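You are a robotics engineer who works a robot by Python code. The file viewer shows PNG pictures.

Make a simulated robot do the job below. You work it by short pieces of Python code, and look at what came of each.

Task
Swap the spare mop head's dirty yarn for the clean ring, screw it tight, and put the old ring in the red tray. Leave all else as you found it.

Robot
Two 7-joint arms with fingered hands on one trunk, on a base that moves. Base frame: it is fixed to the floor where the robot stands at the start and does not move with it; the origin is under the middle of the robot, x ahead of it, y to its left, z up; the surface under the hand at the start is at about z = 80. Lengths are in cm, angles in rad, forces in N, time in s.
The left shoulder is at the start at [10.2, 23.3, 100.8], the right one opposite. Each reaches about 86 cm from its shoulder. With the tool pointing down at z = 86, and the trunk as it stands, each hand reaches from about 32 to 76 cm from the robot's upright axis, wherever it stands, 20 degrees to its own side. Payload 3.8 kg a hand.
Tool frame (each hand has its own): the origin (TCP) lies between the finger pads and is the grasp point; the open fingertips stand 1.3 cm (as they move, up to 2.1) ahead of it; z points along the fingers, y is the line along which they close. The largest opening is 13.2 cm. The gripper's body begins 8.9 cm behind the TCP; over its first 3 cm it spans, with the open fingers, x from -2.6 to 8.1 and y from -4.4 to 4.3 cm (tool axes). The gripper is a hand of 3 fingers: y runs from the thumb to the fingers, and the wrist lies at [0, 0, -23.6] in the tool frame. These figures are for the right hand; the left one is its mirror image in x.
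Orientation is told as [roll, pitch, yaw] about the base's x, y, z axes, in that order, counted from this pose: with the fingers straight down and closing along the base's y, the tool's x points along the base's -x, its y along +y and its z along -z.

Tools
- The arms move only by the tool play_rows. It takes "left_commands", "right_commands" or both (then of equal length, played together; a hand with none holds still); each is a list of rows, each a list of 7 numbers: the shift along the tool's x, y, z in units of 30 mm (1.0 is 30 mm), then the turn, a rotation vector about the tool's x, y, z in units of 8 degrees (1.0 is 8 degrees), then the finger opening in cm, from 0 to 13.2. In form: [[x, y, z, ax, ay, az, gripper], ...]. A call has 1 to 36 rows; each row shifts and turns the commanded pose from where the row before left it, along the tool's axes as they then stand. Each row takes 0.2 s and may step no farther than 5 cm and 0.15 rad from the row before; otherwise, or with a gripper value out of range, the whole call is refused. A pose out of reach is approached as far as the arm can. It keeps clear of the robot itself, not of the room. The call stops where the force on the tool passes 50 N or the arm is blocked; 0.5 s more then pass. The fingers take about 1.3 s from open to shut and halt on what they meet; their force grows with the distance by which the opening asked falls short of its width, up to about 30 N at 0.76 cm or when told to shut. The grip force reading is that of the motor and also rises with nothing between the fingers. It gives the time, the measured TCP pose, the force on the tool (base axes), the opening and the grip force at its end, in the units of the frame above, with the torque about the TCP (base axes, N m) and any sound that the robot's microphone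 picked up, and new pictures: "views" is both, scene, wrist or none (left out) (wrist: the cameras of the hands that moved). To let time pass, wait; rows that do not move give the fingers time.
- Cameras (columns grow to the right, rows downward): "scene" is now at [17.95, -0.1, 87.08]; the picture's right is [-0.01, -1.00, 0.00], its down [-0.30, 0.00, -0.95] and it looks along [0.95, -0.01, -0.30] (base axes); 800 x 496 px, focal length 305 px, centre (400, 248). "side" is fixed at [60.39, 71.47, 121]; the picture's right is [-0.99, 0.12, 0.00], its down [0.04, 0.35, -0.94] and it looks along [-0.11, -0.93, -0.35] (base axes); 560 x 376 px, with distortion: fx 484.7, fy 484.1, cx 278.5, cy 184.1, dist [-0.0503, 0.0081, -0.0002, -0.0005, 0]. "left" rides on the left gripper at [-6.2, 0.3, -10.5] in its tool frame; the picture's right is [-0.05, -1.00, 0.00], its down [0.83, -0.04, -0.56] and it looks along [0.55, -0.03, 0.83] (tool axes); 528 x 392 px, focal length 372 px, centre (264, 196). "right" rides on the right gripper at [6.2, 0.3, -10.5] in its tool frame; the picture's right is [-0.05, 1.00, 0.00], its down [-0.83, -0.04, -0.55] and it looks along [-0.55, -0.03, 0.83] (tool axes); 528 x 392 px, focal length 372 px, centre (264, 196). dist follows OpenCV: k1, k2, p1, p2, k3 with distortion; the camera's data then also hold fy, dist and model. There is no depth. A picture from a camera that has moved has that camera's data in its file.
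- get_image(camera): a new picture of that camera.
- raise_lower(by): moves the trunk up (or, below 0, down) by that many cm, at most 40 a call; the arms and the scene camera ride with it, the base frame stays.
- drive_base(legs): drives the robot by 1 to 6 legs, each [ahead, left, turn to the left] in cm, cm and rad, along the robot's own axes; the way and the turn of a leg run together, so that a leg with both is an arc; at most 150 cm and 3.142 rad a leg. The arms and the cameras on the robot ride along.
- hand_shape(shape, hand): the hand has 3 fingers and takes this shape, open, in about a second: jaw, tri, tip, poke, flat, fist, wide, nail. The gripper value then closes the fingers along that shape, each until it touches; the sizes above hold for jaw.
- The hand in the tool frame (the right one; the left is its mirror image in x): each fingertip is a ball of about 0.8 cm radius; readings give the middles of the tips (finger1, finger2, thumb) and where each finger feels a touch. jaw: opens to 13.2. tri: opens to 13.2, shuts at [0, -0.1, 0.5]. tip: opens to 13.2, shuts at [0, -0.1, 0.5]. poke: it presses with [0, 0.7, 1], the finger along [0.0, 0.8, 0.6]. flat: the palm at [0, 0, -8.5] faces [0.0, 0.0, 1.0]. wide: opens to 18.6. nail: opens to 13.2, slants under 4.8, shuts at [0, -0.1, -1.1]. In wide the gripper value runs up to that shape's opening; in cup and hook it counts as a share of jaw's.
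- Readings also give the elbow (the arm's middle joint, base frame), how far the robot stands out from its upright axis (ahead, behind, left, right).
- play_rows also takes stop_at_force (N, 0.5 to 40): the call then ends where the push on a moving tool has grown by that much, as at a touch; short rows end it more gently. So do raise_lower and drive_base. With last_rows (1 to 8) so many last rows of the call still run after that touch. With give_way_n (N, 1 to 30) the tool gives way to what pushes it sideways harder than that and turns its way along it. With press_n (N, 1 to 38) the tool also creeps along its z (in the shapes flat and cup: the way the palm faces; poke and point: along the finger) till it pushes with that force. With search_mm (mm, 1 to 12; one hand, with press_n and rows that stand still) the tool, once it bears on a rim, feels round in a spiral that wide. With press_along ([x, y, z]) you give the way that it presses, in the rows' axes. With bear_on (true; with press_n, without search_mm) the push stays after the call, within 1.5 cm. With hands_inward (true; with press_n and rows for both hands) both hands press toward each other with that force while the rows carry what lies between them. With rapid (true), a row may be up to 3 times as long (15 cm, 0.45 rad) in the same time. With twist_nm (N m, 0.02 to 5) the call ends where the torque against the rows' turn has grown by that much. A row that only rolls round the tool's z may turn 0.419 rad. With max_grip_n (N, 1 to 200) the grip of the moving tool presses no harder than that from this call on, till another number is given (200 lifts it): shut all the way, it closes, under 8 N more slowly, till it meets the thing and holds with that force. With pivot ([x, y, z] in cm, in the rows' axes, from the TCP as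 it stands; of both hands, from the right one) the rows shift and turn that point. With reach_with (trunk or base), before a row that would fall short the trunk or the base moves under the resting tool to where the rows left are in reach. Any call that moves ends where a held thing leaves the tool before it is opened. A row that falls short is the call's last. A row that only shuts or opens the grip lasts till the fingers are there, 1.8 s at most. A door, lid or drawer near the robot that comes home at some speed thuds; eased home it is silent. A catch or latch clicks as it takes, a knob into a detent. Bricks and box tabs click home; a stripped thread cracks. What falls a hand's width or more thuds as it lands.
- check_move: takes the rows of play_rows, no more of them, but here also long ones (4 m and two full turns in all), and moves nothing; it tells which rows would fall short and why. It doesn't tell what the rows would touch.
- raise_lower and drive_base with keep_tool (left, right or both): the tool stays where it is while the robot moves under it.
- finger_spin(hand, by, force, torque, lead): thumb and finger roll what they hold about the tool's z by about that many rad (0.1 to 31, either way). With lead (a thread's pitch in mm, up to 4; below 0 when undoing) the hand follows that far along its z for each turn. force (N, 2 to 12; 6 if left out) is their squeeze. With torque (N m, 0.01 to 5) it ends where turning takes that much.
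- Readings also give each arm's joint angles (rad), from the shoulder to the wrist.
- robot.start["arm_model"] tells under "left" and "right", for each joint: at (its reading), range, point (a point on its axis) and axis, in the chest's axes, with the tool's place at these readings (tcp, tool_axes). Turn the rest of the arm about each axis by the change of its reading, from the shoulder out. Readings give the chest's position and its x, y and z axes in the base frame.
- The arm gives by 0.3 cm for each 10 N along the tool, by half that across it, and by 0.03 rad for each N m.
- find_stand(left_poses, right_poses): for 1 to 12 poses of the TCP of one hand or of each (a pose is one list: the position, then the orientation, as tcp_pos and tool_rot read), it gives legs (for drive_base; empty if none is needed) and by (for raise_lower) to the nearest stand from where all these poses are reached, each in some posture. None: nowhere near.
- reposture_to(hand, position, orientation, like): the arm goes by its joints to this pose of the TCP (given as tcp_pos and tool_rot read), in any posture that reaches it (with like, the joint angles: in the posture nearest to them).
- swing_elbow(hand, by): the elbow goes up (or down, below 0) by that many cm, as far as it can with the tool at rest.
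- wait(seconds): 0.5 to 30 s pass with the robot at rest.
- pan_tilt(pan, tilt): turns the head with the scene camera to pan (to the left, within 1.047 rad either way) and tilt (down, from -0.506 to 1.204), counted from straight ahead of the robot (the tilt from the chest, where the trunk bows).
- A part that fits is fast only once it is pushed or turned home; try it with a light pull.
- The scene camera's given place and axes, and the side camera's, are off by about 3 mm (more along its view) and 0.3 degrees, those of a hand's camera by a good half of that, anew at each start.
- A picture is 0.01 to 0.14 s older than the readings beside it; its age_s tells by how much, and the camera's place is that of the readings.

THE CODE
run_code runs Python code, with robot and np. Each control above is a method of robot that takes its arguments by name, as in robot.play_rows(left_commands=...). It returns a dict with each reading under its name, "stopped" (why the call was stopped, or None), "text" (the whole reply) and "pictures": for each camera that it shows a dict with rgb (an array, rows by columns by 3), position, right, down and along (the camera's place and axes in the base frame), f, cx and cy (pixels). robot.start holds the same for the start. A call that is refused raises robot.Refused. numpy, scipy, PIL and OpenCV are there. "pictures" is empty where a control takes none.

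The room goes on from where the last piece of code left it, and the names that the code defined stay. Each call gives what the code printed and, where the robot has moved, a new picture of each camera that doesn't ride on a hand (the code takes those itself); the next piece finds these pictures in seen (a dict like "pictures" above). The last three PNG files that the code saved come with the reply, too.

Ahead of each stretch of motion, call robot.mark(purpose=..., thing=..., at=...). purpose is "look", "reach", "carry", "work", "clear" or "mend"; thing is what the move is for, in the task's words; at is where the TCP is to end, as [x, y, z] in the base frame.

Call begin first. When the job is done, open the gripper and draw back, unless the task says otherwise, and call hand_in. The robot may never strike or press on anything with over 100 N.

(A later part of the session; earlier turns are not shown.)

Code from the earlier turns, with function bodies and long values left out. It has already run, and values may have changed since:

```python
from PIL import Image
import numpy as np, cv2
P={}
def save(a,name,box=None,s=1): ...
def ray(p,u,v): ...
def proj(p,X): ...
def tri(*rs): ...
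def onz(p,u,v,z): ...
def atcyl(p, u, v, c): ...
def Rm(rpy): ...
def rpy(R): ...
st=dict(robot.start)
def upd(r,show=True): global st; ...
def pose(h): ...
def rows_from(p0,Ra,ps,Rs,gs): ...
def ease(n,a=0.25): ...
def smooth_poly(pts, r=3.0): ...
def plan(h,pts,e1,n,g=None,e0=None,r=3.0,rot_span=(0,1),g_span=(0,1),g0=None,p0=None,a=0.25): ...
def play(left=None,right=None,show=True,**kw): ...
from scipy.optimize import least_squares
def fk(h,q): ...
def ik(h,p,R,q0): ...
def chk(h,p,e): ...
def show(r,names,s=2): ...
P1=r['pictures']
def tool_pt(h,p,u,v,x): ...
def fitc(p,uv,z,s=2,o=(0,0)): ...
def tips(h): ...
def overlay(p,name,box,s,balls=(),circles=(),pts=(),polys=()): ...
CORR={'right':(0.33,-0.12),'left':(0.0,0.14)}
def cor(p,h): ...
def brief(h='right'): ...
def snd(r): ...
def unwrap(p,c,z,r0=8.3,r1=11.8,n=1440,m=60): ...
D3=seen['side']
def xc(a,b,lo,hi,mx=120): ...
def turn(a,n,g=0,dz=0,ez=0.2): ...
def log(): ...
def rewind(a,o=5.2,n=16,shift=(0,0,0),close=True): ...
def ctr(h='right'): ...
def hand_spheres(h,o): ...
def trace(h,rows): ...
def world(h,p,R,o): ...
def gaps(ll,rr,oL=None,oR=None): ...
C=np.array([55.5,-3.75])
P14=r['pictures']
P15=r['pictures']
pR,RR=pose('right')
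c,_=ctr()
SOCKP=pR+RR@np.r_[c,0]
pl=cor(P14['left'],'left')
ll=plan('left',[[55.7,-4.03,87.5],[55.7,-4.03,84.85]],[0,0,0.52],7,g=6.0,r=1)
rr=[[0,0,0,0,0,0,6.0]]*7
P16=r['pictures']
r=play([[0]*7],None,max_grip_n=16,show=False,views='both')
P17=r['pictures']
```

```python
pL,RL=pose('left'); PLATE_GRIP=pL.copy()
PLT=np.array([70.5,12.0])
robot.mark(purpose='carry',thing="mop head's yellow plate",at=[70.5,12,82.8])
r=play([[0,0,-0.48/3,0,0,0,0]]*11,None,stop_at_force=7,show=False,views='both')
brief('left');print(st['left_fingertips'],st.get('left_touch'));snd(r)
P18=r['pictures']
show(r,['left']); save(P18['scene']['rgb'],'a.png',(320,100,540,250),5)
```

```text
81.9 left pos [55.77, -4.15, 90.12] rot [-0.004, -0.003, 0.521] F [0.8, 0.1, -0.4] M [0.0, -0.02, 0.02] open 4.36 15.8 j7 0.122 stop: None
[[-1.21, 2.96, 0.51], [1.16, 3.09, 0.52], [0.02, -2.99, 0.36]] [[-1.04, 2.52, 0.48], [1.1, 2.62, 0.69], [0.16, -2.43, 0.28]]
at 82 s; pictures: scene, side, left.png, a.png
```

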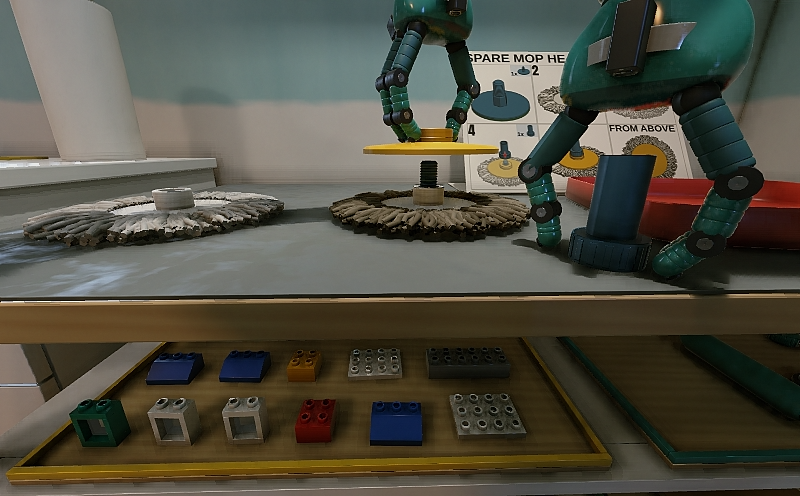

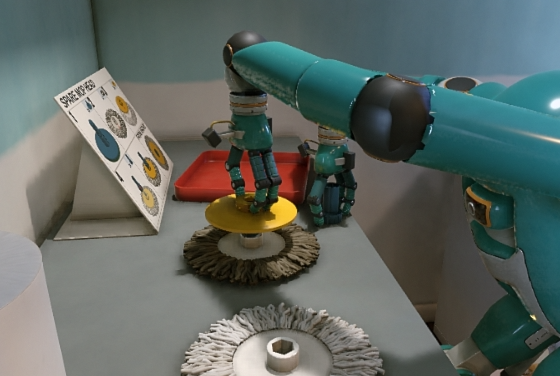

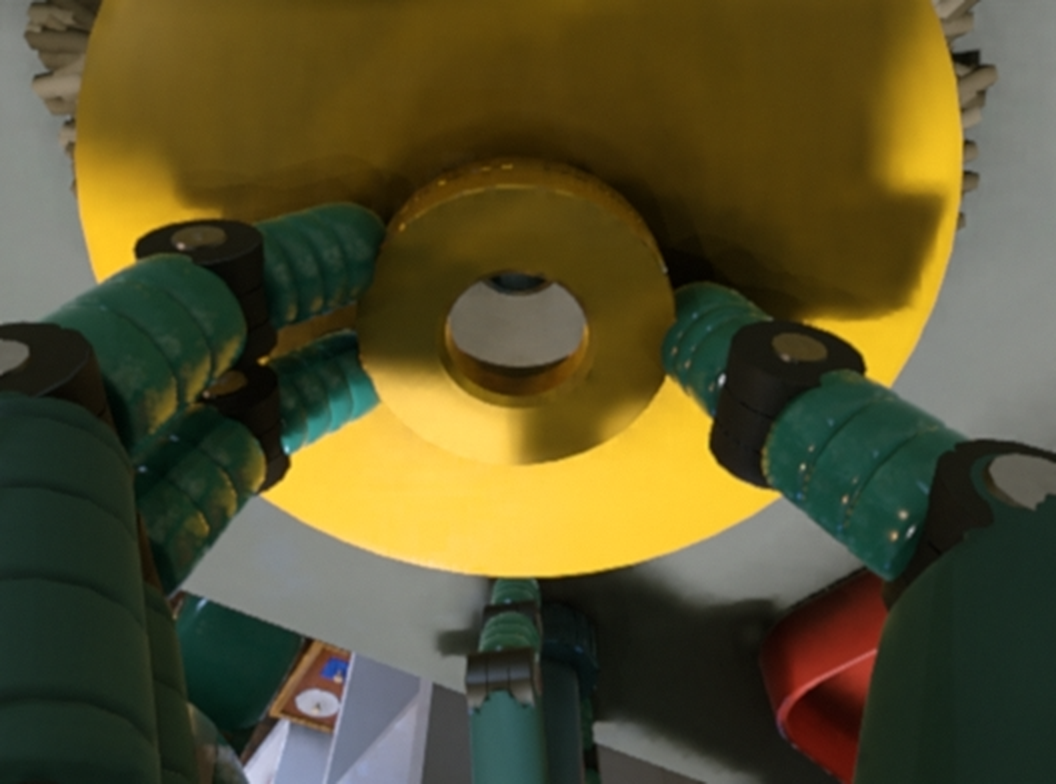

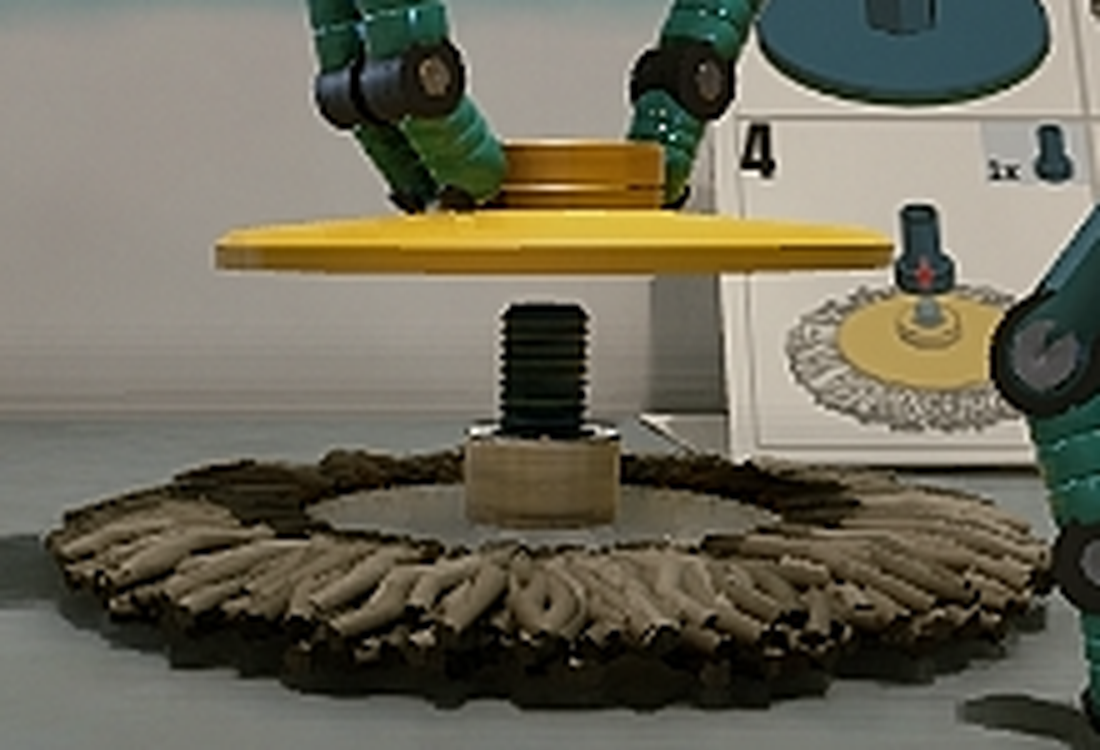

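```python
C=np.array([55.62,-4.08])
pR,_=pose('right'); pL,_=pose('left')
ll=plan('left',[np.r_[PLT-[1.5,1.6],90.4],np.r_[PLT,83.6]],[0,0,0.52],22,r=5)
rr=plan('right',[np.r_[pR[:2],92.0],np.r_[C,91],np.r_[C,87.0]],[0,0,2.31],22,g=5.2,r=[2.5,3],g_span=(0.4,0.8))
print(gaps(ll,rr,oL=4.4))
g=[]
for a,b in zip(trace('left',ll),trace('right',rr)):
    Bq,rb=world('right',*b); g.append((round((np.linalg.norm(Bq[:,:2]-a[0][:2],axis=1)-rb).min()-7.9,1),np.round(b[0],1).tolist(),np.round(a[0],1).tolist()))
for x in g: print(x)
print(robot.check_move(left_commands=ll,right_commands=rr)['text'])
# tray outline
def rsq(cx,cy,a,hw,hh,rc,z,n=12):
    pts=[]
    for k,(sx,sy) in enumerate(((1,1),(-1,1),(-1,-1),(1,-1))):
        for t in np.linspace(0,np.pi/2,n)+k*np.pi/2: pts.append([sx*(hw-rc)+rc*np.cos(t),sy*(hh-rc)+rc*np.sin(t)])
    pts=np.array(pts+[pts[0]])@np.array([[np.cos(a),np.sin(a)],[-np.sin(a),np.cos(a)]])+[cx,cy]
    return np.c_[pts,np.full(len(pts),z)]
pr0=cor(P['right'],'right')
obs=[(pr0,x/2,y/2) for x,y in [(0,143),(200,178),(380,209),(430,240),(447,290),(420,490),(393,680),(378,708),(350,715),(250,706),(150,698)]]
obs+=[(P['side'],160+x/4,136+y/4) for x,y in [(57,197),(110,128),(168,67),(200,58),(400,62),(80,208),(300,217),(410,221)]]
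obs+=[(P1['side'] if 'side' in P1 else D3,u,v) for u,v in [(308.5,157),(300,152.5)]]
obs+=[(P['scene'],u,v) for u,v in [(568,174),(700,175),(790,177)]]
def res(x):
    o=rsq(*x,n=20); out=[]
    for p,u,v in obs:
        q=proj(p,o); A=q[:-1]; d=q[1:]-A; t=np.clip((([u,v]-A)*d).sum(1)/((d*d).sum(1)+1e-9),0,1)
        out.append(np.linalg.norm(A+t[:,None]*d-[u,v],axis=1).min())
    return np.array(out)
s=least_squares(res,[53.8,-40.4,-0.22,14.3,14.3,2.5,83.3],loss='soft_l1'); print(s.x,np.round(s.fun,1)); TR=s.x
overlay(pr0,'a.png',None,2,polys=[rsq(*TR)]); overlay(D3,'b.png',(160,130,330,220),6,polys=[rsq(*TR)]); overlay(P['scene'],'c.png',(540,150,800,260),4,polys=[rsq(*TR)])
```

```text
(array([11.2, 11.7, 12.5, 13.5, 14.7, 16.1, 16.7, 16.7, 16.2, 15.9, 15.5,
       15.2, 14.9, 14.4, 13.8, 12.9, 11.8, 11. , 10.8, 11. , 11.2, 11.3]), array([88.8, 88.8, 88.8, 88.8, 88.8, 88.8, 88.9, 88.9, 88.9, 88.9, 88.9,
       89. , 88.9, 88.6, 88. , 87.1, 85.8, 84.7, 83.7, 83. , 82.5, 82.2]))
(np.float64(5.8), [39.0, -15.3, 81.8], [55.9, -4.0, 90.1])
(np.float64(6.3), [39.0, -15.3, 82.5], [56.3, -3.6, 90.1])
(np.float64(7.1), [39.0, -15.3, 83.5], [56.8, -3.0, 90.1])
(np.float64(8.1), [39.0, -15.3, 84.8], [57.5, -2.2, 90.2])
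(np.float64(9.3), [39.0, -15.3, 86.4], [58.4, -1.3, 90.2])
(np.float64(10.7), [39.0, -15.3, 88.3], [59.4, -0.2, 90.2])
(np.float64(12.1), [39.1, -15.3, 90.2], [60.4, 0.9, 90.2])
(np.float64(12.5), [40.0, -14.7, 91.7], [61.4, 2.0, 90.2])
(np.float64(12.1), [41.5, -13.6, 91.9], [62.4, 3.1, 90.3])
(np.float64(11.7), [43.1, -12.6, 91.8], [63.4, 4.2, 90.3])
(np.float64(11.4), [44.6, -11.5, 91.7], [64.4, 5.3, 90.3])
(np.float64(11.0), [46.2, -10.5, 91.6], [65.4, 6.4, 90.3])
(np.float64(10.6), [47.8, -9.4, 91.5], [66.4, 7.5, 90.3])
(np.float64(10.2), [49.3, -8.3, 91.4], [67.3, 8.6, 90.0])
(np.float64(9.7), [50.9, -7.3, 91.3], [68.2, 9.6, 89.4])
(np.float64(9.0), [52.4, -6.2, 91.2], [69.0, 10.4, 88.4])
(np.float64(8.0), [54.0, -5.2, 91.0], [69.6, 11.0, 87.2])
(np.float64(7.3), [55.1, -4.4, 90.1], [70.0, 11.4, 86.0])
(np.float64(7.1), [55.5, -4.1, 88.9], [70.2, 11.7, 85.1])
(np.float64(7.3), [55.6, -4.1, 87.9], [70.3, 11.8, 84.3])
(np.float64(7.4), [55.6, -4.1, 87.3], [70.5, 12.0, 83.8])
(np.float64(7.5), [55.6, -4.1, 87.0], [70.5, 12.0, 83.6])
every row is in reach
left fingertips at the last pose, as now bent (base frame): [[70.0, 15.2, 83.1], [67.9, 14.1, 83.1], [71.9, 9.4, 83.1]]
right fingertips at the last pose, as now bent (base frame): [[53.6, -7.4, 86.5], [52.0, -5.6, 86.5], [58.5, -1.3, 86.6]]
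[ 53.705 -39.37   -0.234  15.123  14.267   2.853  83.341] [0.2 0.2 0.2 0.2 0.  0.1 0.4 0.5 0.5 0.1 1.2 0.2 0.1 0.4 0.1 0.3 0.6 0.4
 0.3 3.4 0.6 0.3 0.4 1.3]
at 82 s; pictures: scene, side, a.png, b.png, c.png
```

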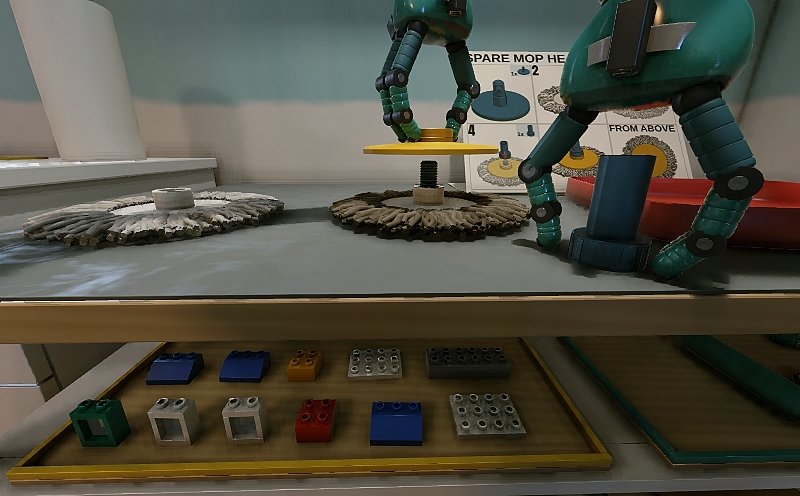

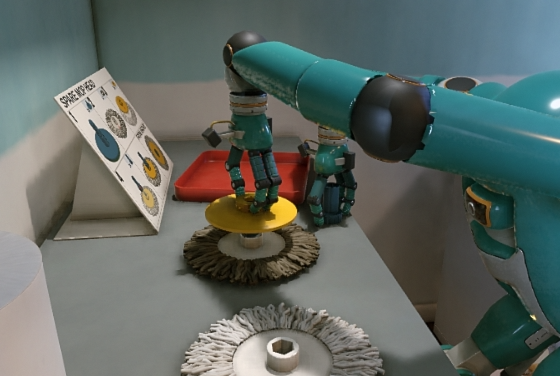

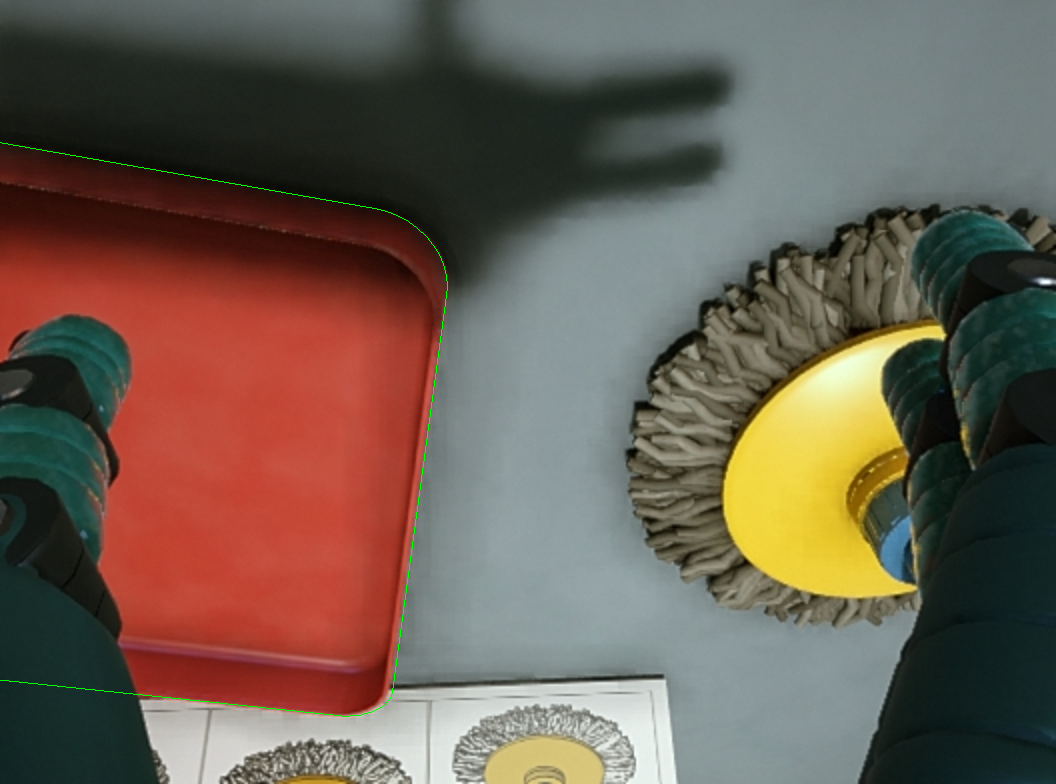

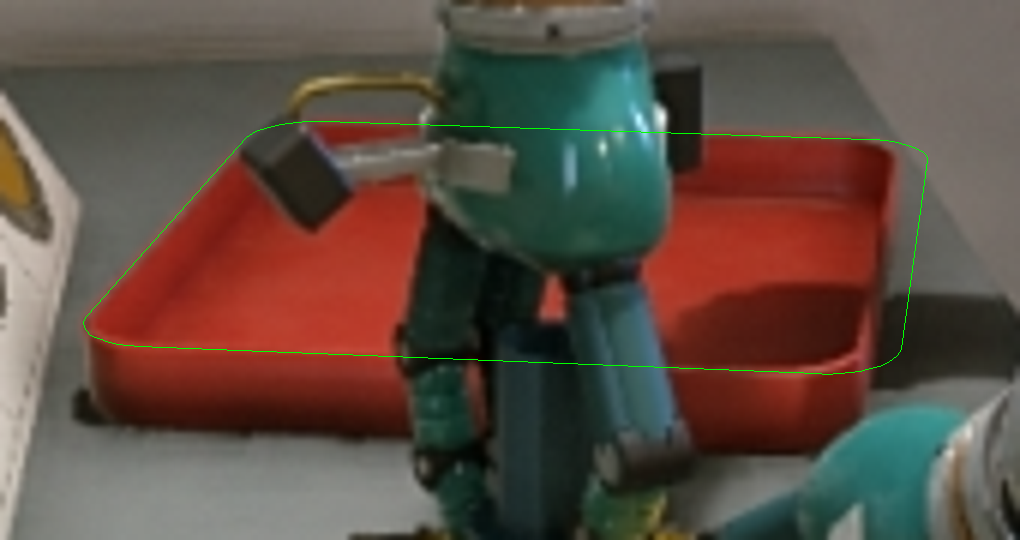

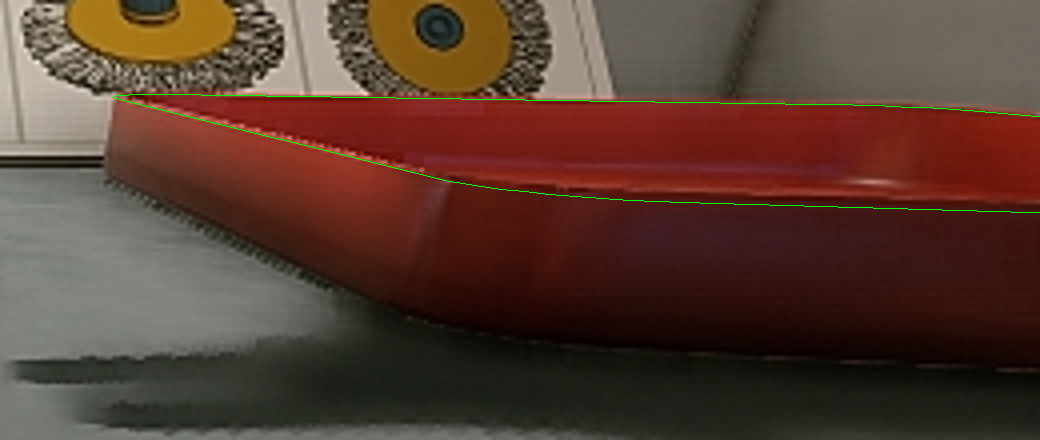

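```python
obs=[(pr0,x/2,y/2) for x,y in [(0,182),(200,215),(370,244),(420,490),(393,680),(378,708),(350,715),(250,706),(150,698)]]+obs[11:]
s=least_squares(res,[54.3,-39.5,-0.23,14.3,14.3,2.5,83.3],loss='soft_l1'); print(s.x,np.round(s.fun,1)); TR=s.x
r=play(ll,rr,show=False,views='both')
brief('left');brief('right');snd(r)
P19=r['pictures']
r=play([[0,0,0.25/3,0,0,0,0]]*6,None,stop_at_force=2.5,show=False,views='both')
brief('left');snd(r)
P20=r['pictures']
save(P19['right']['rgb'],'r.png',None,2); save(P20['left']['rgb'],'l.png',None,2); save(P20['scene']['rgb'],'a.png',(240,100,540,250),4)
```

```text
[ 54.367 -39.725  -0.231  14.47   14.457   3.079  83.33 ] [0.1 0.2 0.  0.2 0.7 0.1 0.4 0.3 0.9 0.3 0.1 0.6 0.4 0.1 0.6 0.4 0.3 0.6
 0.2 0.4 0.4 1.2]
86.8 left pos [70.56, 12.12, 83.74] rot [0.003, 0.005, 0.52] F [-0.5, -0.2, -0.9] M [-0.01, 0.02, 0.0] open 4.34 16.0 j7 -0.637 stop: None
86.8 right pos [55.66, -4.03, 87.02] rot [-0.006, 0.001, 2.307] F [0.7, -0.1, 0.1] M [-0.02, 0.02, -0.01] open 5.31 0.2 j7 -2.704 stop: None
88.5 left pos [70.38, 12.18, 82.67] rot [0.003, 0.005, 0.52] F [0.0, -0.6, 0.3] M [0.03, 0.03, 0.02] open 4.35 15.8 j7 -0.616 stop: stopped in row 6 (left hand): the force on the tool changed by as much as was asked; the commanded pose now lies on the row's line, as far along as the tool got
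at 89 s; pictures: scene, side, r.png, l.png, a.png
```

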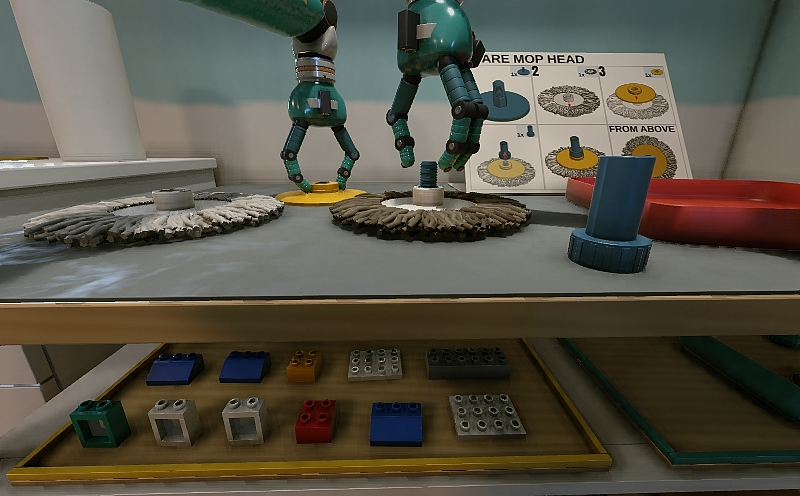

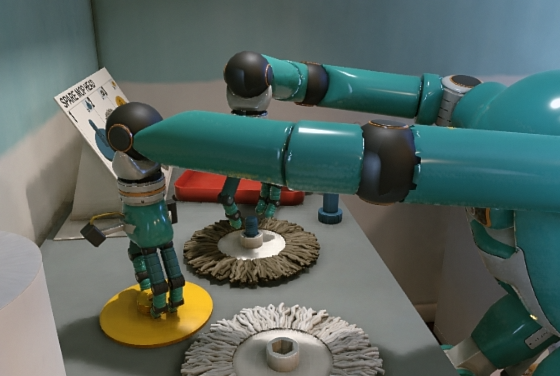

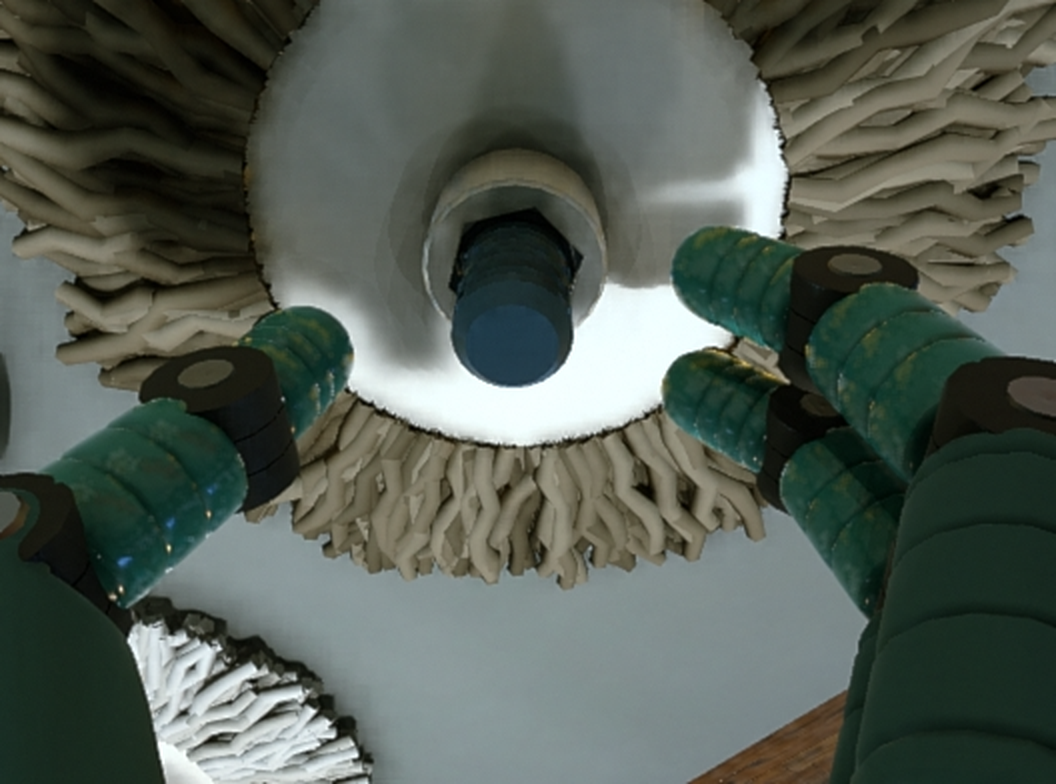

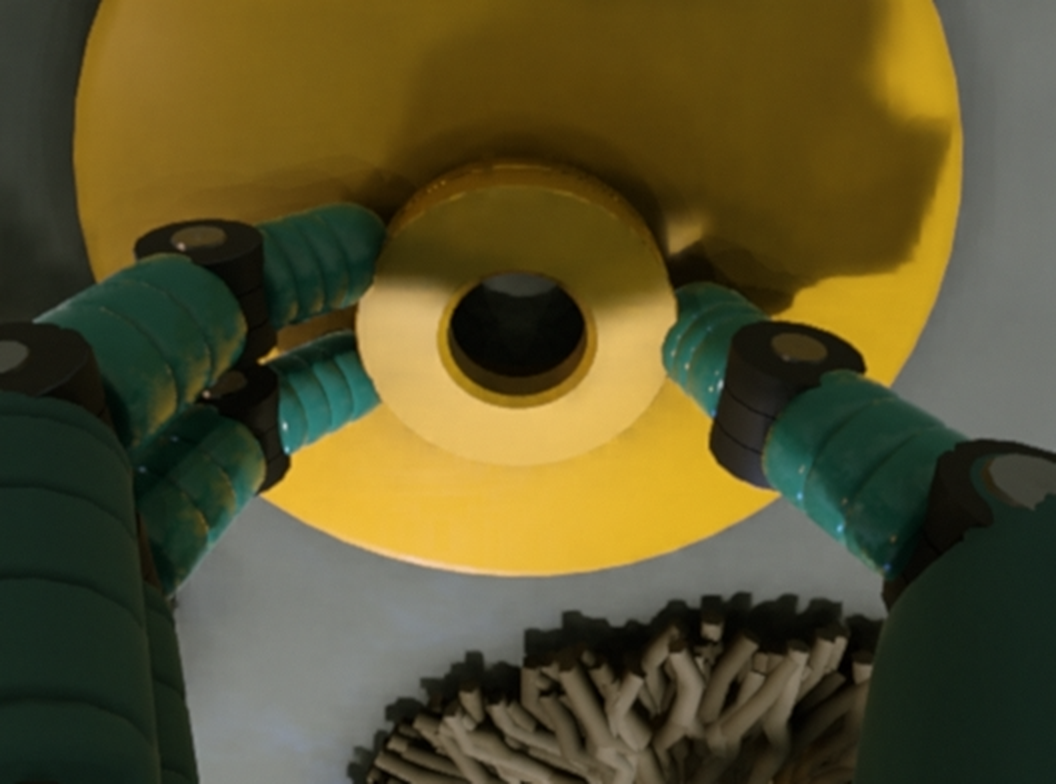

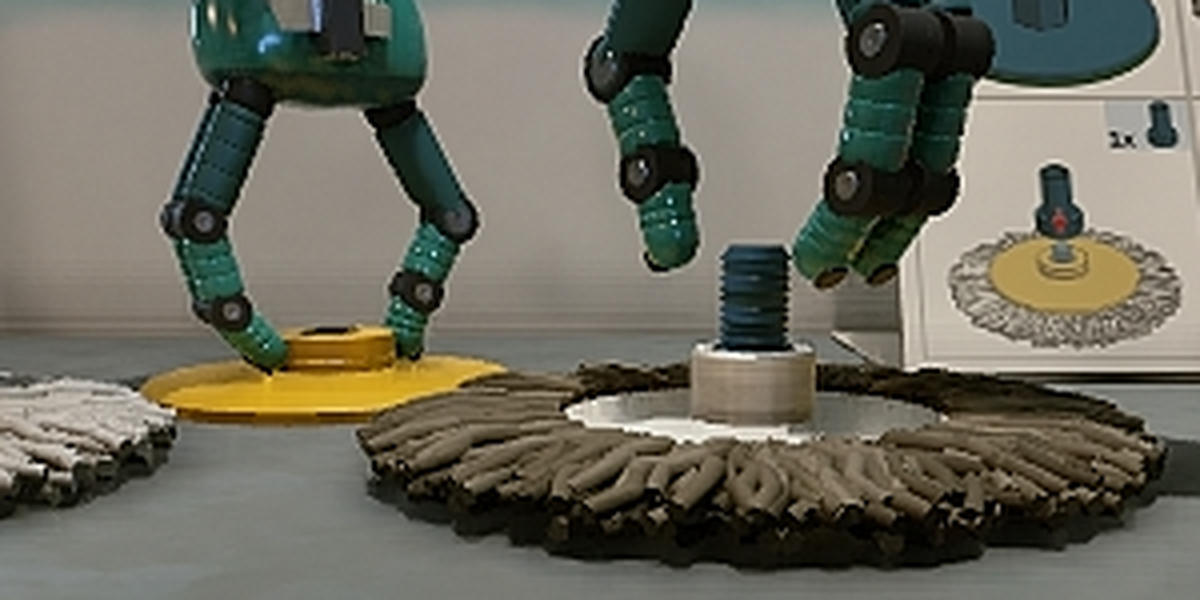

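```python
pL,RL=pose('left'); PLATE_TCP=pL.copy()
pr=cor(P19['right'],'right')
print(fitc(pr,[(427,268),(605,265),(516,184),(452,210),(580,208),(440,315),(590,312)],83.45))
print(fitc(pr,[(465,345),(560,345),(513,304),(512,385)],86.45))
def topview(p,c,z,half=3,n=720,gain=1,gam=1):
    a=np.linspace(half,-half,n); Xg,Yg=np.meshgrid(a,a,indexing='ij')
    uv=proj(p,np.c_[c[0]+Xg.ravel(),c[1]+Yg.ravel(),np.full(n*n,z)]).reshape(n,n,2).astype(np.float32)-0.5
    im=cv2.remap(p['rgb'],uv[...,0],uv[...,1],cv2.INTER_CUBIC)
    return np.clip(255*(im/255.*gain)**gam,0,255).astype(np.uint8)
Image.fromarray(np.hstack([topview(pr,(55.6,-4.0),83.45,gam=0.6),topview(cor(P['left'],'left'),(54.4,25.9),83.39)])).save('a.png')
```

```text
(array([55.411, -3.714]), np.float64(1.849), np.float64(0.047))
(array([55.406, -3.716]), np.float64(0.813), np.float64(0.007))
at 89 s; pictures: a.png
```

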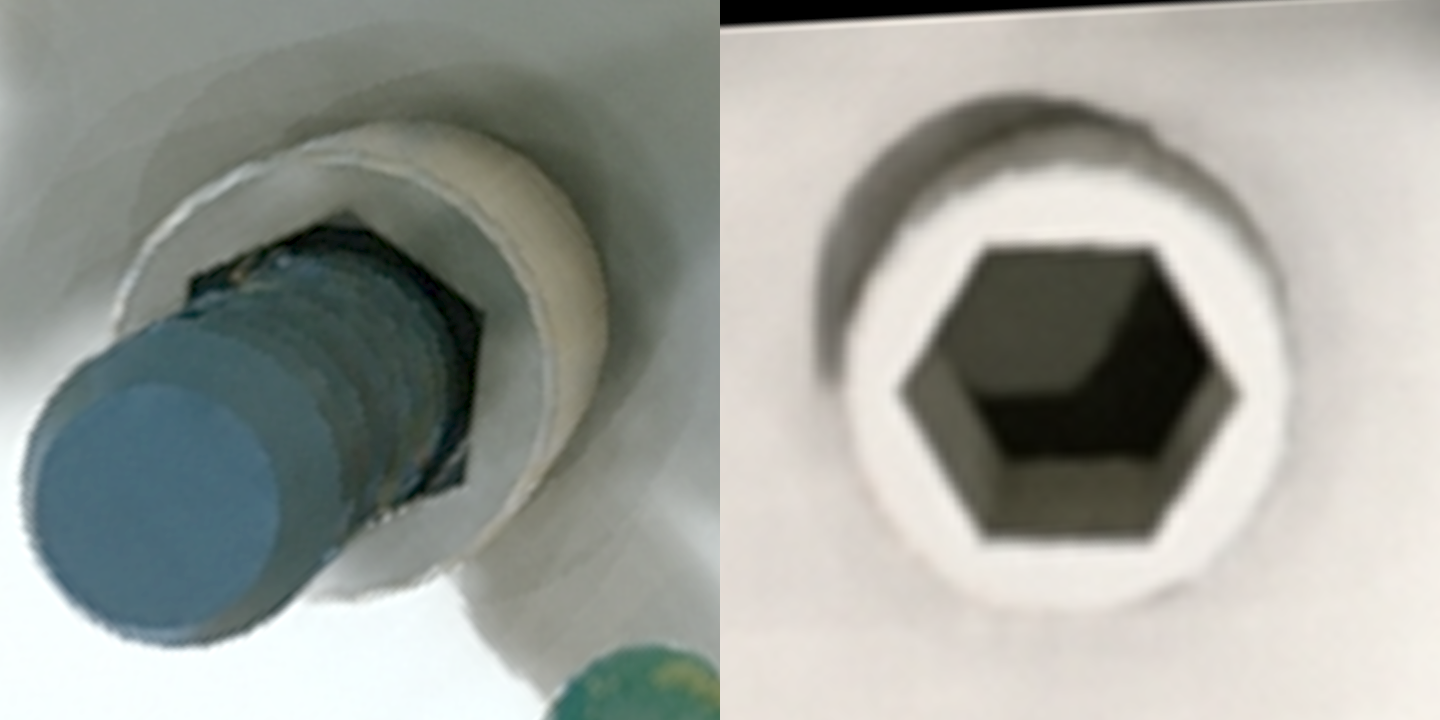

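```python
robot.mark(purpose='reach',thing='dirty yarn ring',at=[55.48,-3.8,83.1])
rr=plan('right',[[55.48,-3.8,85.8],[55.48,-3.8,83.1]],[0,0,2.31],6,g=4.8,r=1)
ll=[[0,0,0,0,0,0,6.0]]*6
r=play(ll,rr,show=False); brief('right');brief('left')
r=play(None,[[0]*7],max_grip_n=22,show=False,views='both'); brief('right'); print(st['right_fingertips'],st.get('right_touch'),ctr())
P21=r['pictures']; OLD_GRIP=pose('right')[0].copy()
assert st['right_opening']>2
robot.mark(purpose='carry',thing='dirty yarn ring',at=[54.4,-39.7,83.4])
r=play(None,[[0,0,-0.3/3,0,0,0,0]]+[[0,0,-0.48/3,0,0,0,0]]*7,stop_at_force=6,show=False,views='both'); brief('right');snd(r)
P22=r['pictures']
save(P21['right']['rgb'],'r0.png',None,2);save(P22['right']['rgb'],'r.png',None,2); save(P22['scene']['rgb'],'a.png',(310,100,550,260),5)
```

```text
90.0 right pos [55.57, -3.71, 83.09] rot [-0.004, 0.001, 2.307] F [-0.6, 0.1, -0.2] M [0.0, -0.05, -0.02] open 4.84 0.1 j7 -2.691 stop: None
90.0 left pos [70.4, 12.19, 82.66] rot [0.001, 0.005, 0.52] F [0.3, -1.0, 0.5] M [0.0, -0.01, 0.0] open 5.98 0.0 j7 -0.614 stop: None
91.3 right pos [55.57, -3.69, 83.08] rot [-0.006, 0.001, 2.307] F [0.3, 0.3, -0.5] M [-0.01, 0.01, 0.0] open 3.04 15.7 j7 -2.691 stop: None
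[[1.26, 2.45, 0.52], [-1.17, 2.16, 0.52], [-0.01, -2.26, 0.38]] [[0.88, 1.82, 0.5], [-0.89, 1.7, 0.5], [0.15, -1.68, 0.4]] (array([0.298, 0.183]), np.float64(2.462476849093345))
93.4 right pos [55.47, -3.86, 86.79] rot [-0.006, 0.001, 2.307] F [0.0, -0.3, -1.0] M [-0.03, 0.0, -0.02] open 2.92 22.1 j7 -2.693 stop: None
at 93 s; pictures: scene, side, r0.png, r.png, a.png
```

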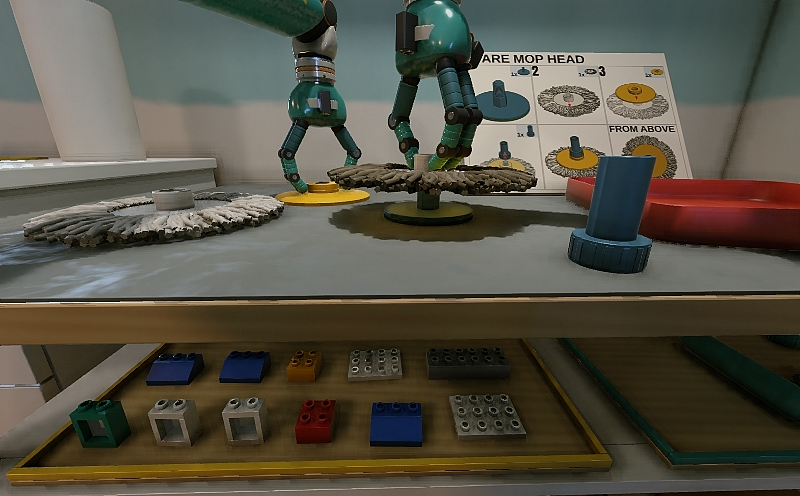

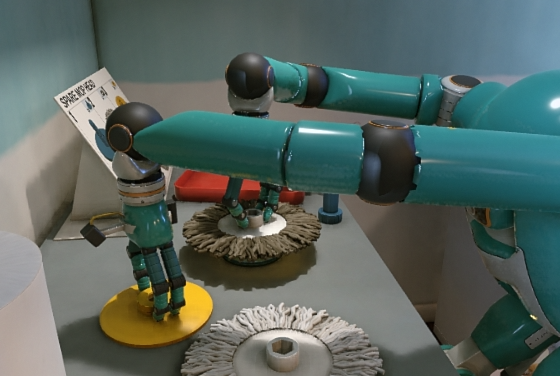

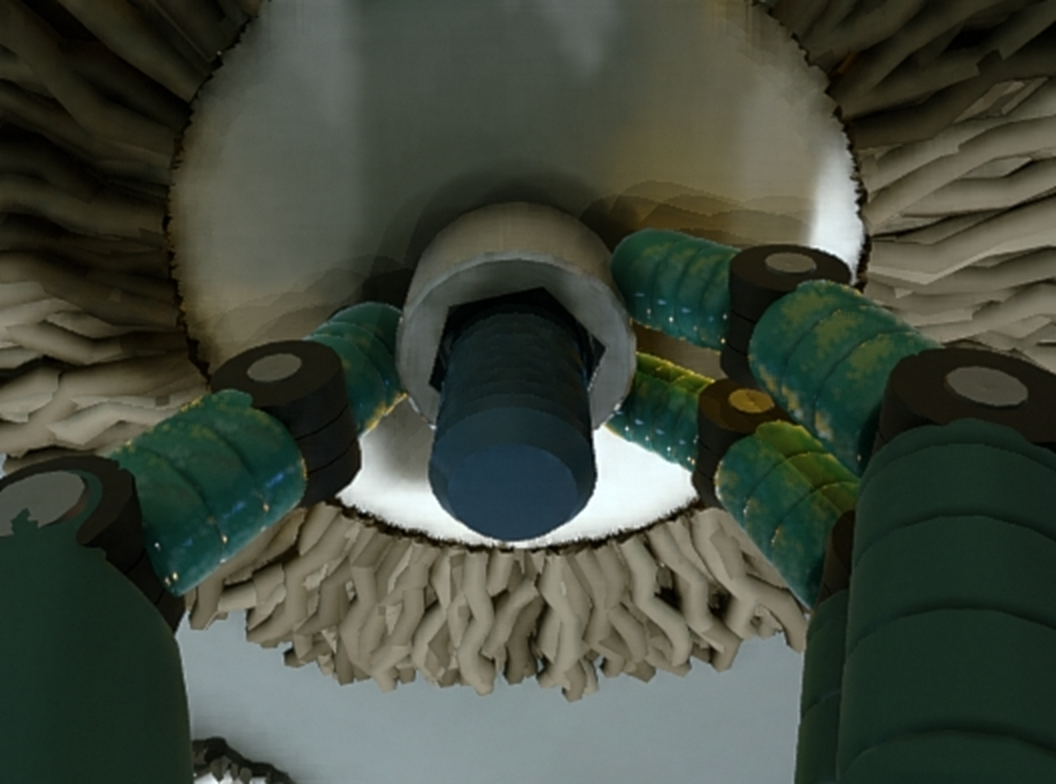

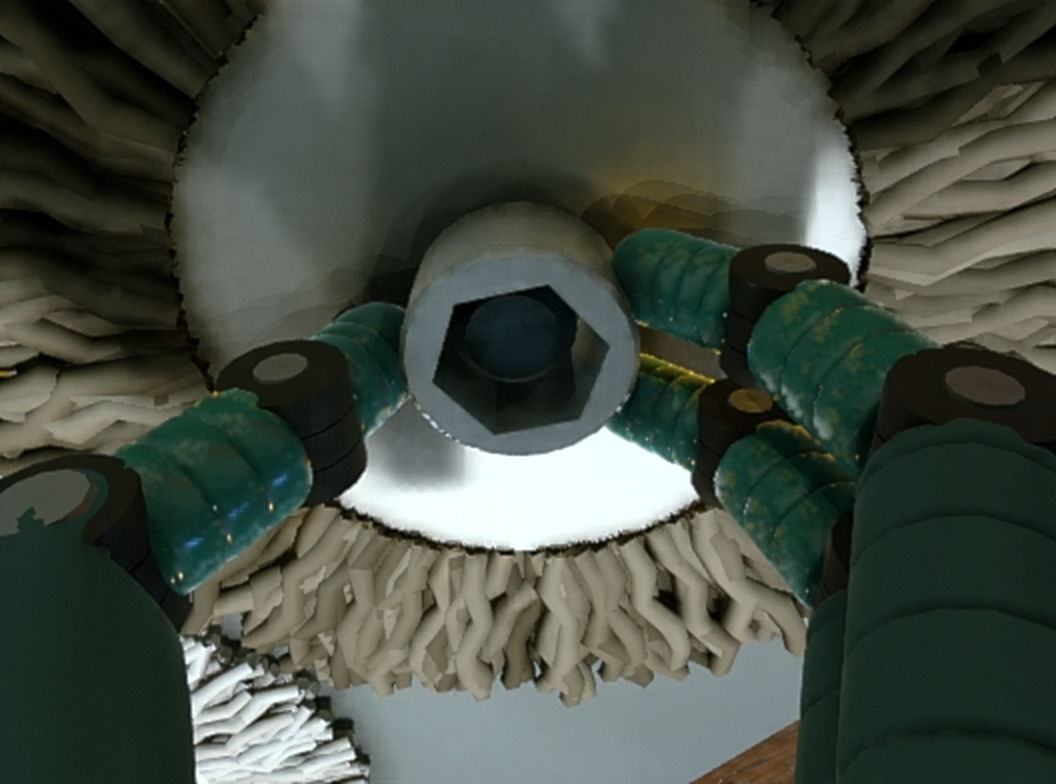

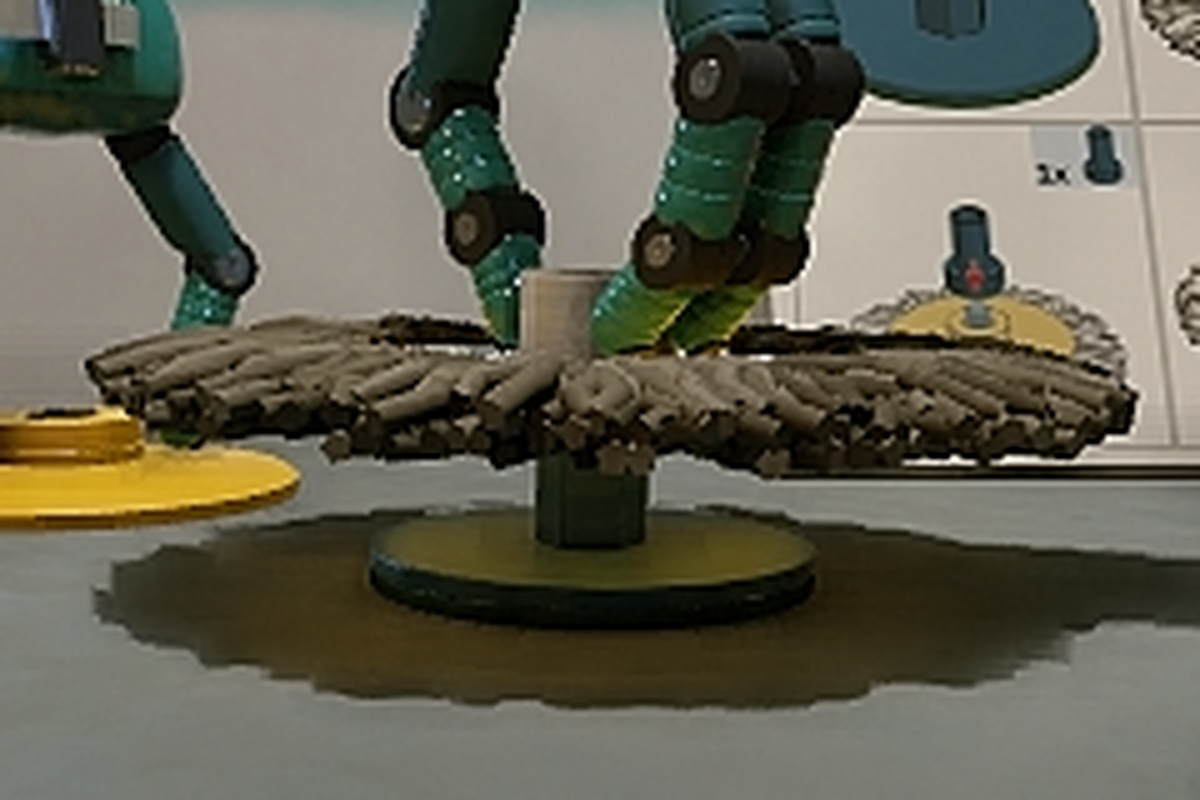

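```python
pR,_=pose('right'); pL,_=pose('left')
yT=1.6
TT=np.array(TR[:2])-(Rm([0,0,yT])@np.array([0.25,0.15,0]))[:2]
rr=plan('right',[np.r_[pR[:2],92.0],np.r_[TT,91.5],np.r_[TT,84.6]],[0,0,yT],26,r=[1.6,3.5],rot_span=(0.2,0.85))
ll=plan('left',[np.r_[pL[:2],87],[68.3,13.8,92]],[0,0,0.89],26,g=5.2,r=2,rot_span=(0.3,1),g_span=(0.5,0.9))
for a in trace('right',rr): print(np.round(a[0],1),end=' ')
print(robot.check_move(left_commands=ll,right_commands=rr)['text'])
```

```text
[55.5 -3.9 87.1] [55.5 -3.9 87.8] [55.5 -3.9 88.8] [55.5 -3.9 90.2] [55.5 -4.4 91.7] [55.4 -6.3 92. ] [55.3 -8.6 91.9] [ 55.3 -10.9  91.9] [ 55.2 -13.1  91.9] [ 55.2 -15.4  91.8] [ 55.1 -17.6  91.8] [ 55.  -19.9  91.8] [ 55.  -22.2  91.7] [ 54.9 -24.4  91.7] [ 54.9 -26.7  91.7] [ 54.8 -28.9  91.6] [ 54.7 -31.2  91.6] [ 54.7 -33.5  91.6] [ 54.6 -35.7  91.6] [ 54.6 -37.9  91.1] [ 54.5 -39.2  89.7] [ 54.5 -39.5  88. ] [ 54.5 -39.5  86.6] [ 54.5 -39.5  85.6] [ 54.5 -39.5  84.9] [ 54.5 -39.5  84.6] every row is in reach
left fingertips at the last pose, as now bent (base frame): [[66.2, 17.0, 91.4], [64.7, 15.1, 91.4], [71.4, 11.2, 91.5]]
right fingertips at the last pose, as now bent (base frame): [[52.3, -40.6, 84.3], [52.5, -38.2, 84.3], [57.0, -39.3, 84.3]]
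at 93 s; pictures: scene, side
```

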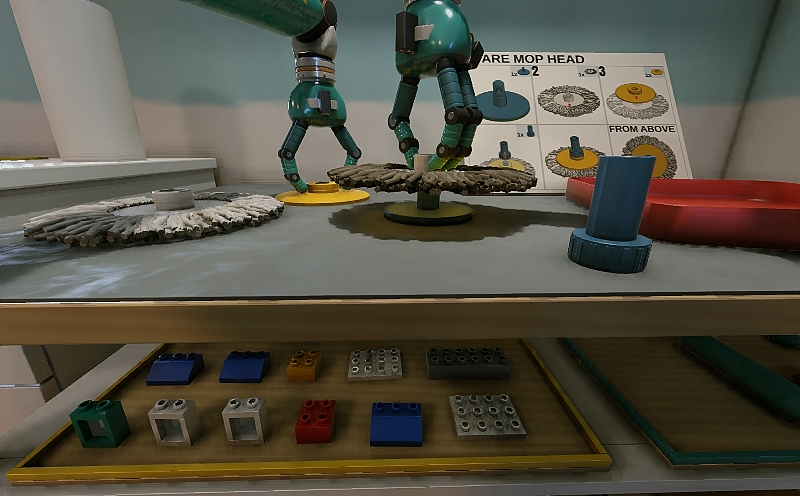

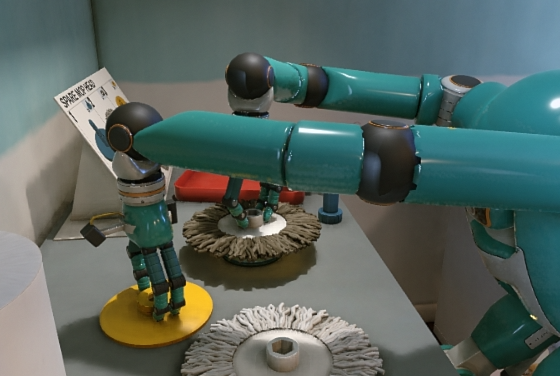

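```python
r=play(ll,rr,show=False,views='both'); brief('right');brief('left');snd(r)
P23=r['pictures']
save(P23['left']['rgb'],'l.png',None,2);save(P23['right']['rgb'],'r.png',None,2); save(P23['scene']['rgb'],'a.png',(375,150,485,235),10)
```

```text
98.9 right pos [54.72, -39.47, 84.59] rot [0.005, 0.005, 1.602] F [-0.2, 0.0, -1.1] M [0.01, 0.02, -0.02] open 2.92 22.2 j7 -2.693 stop: None
98.9 left pos [68.39, 13.56, 91.94] rot [-0.001, -0.002, 0.889] F [-0.6, 0.0, -0.5] M [-0.01, 0.02, 0.04] open 5.18 0.1 j7 -0.166 stop: None
at 99 s; pictures: scene, side, l.png, r.png, a.png
```

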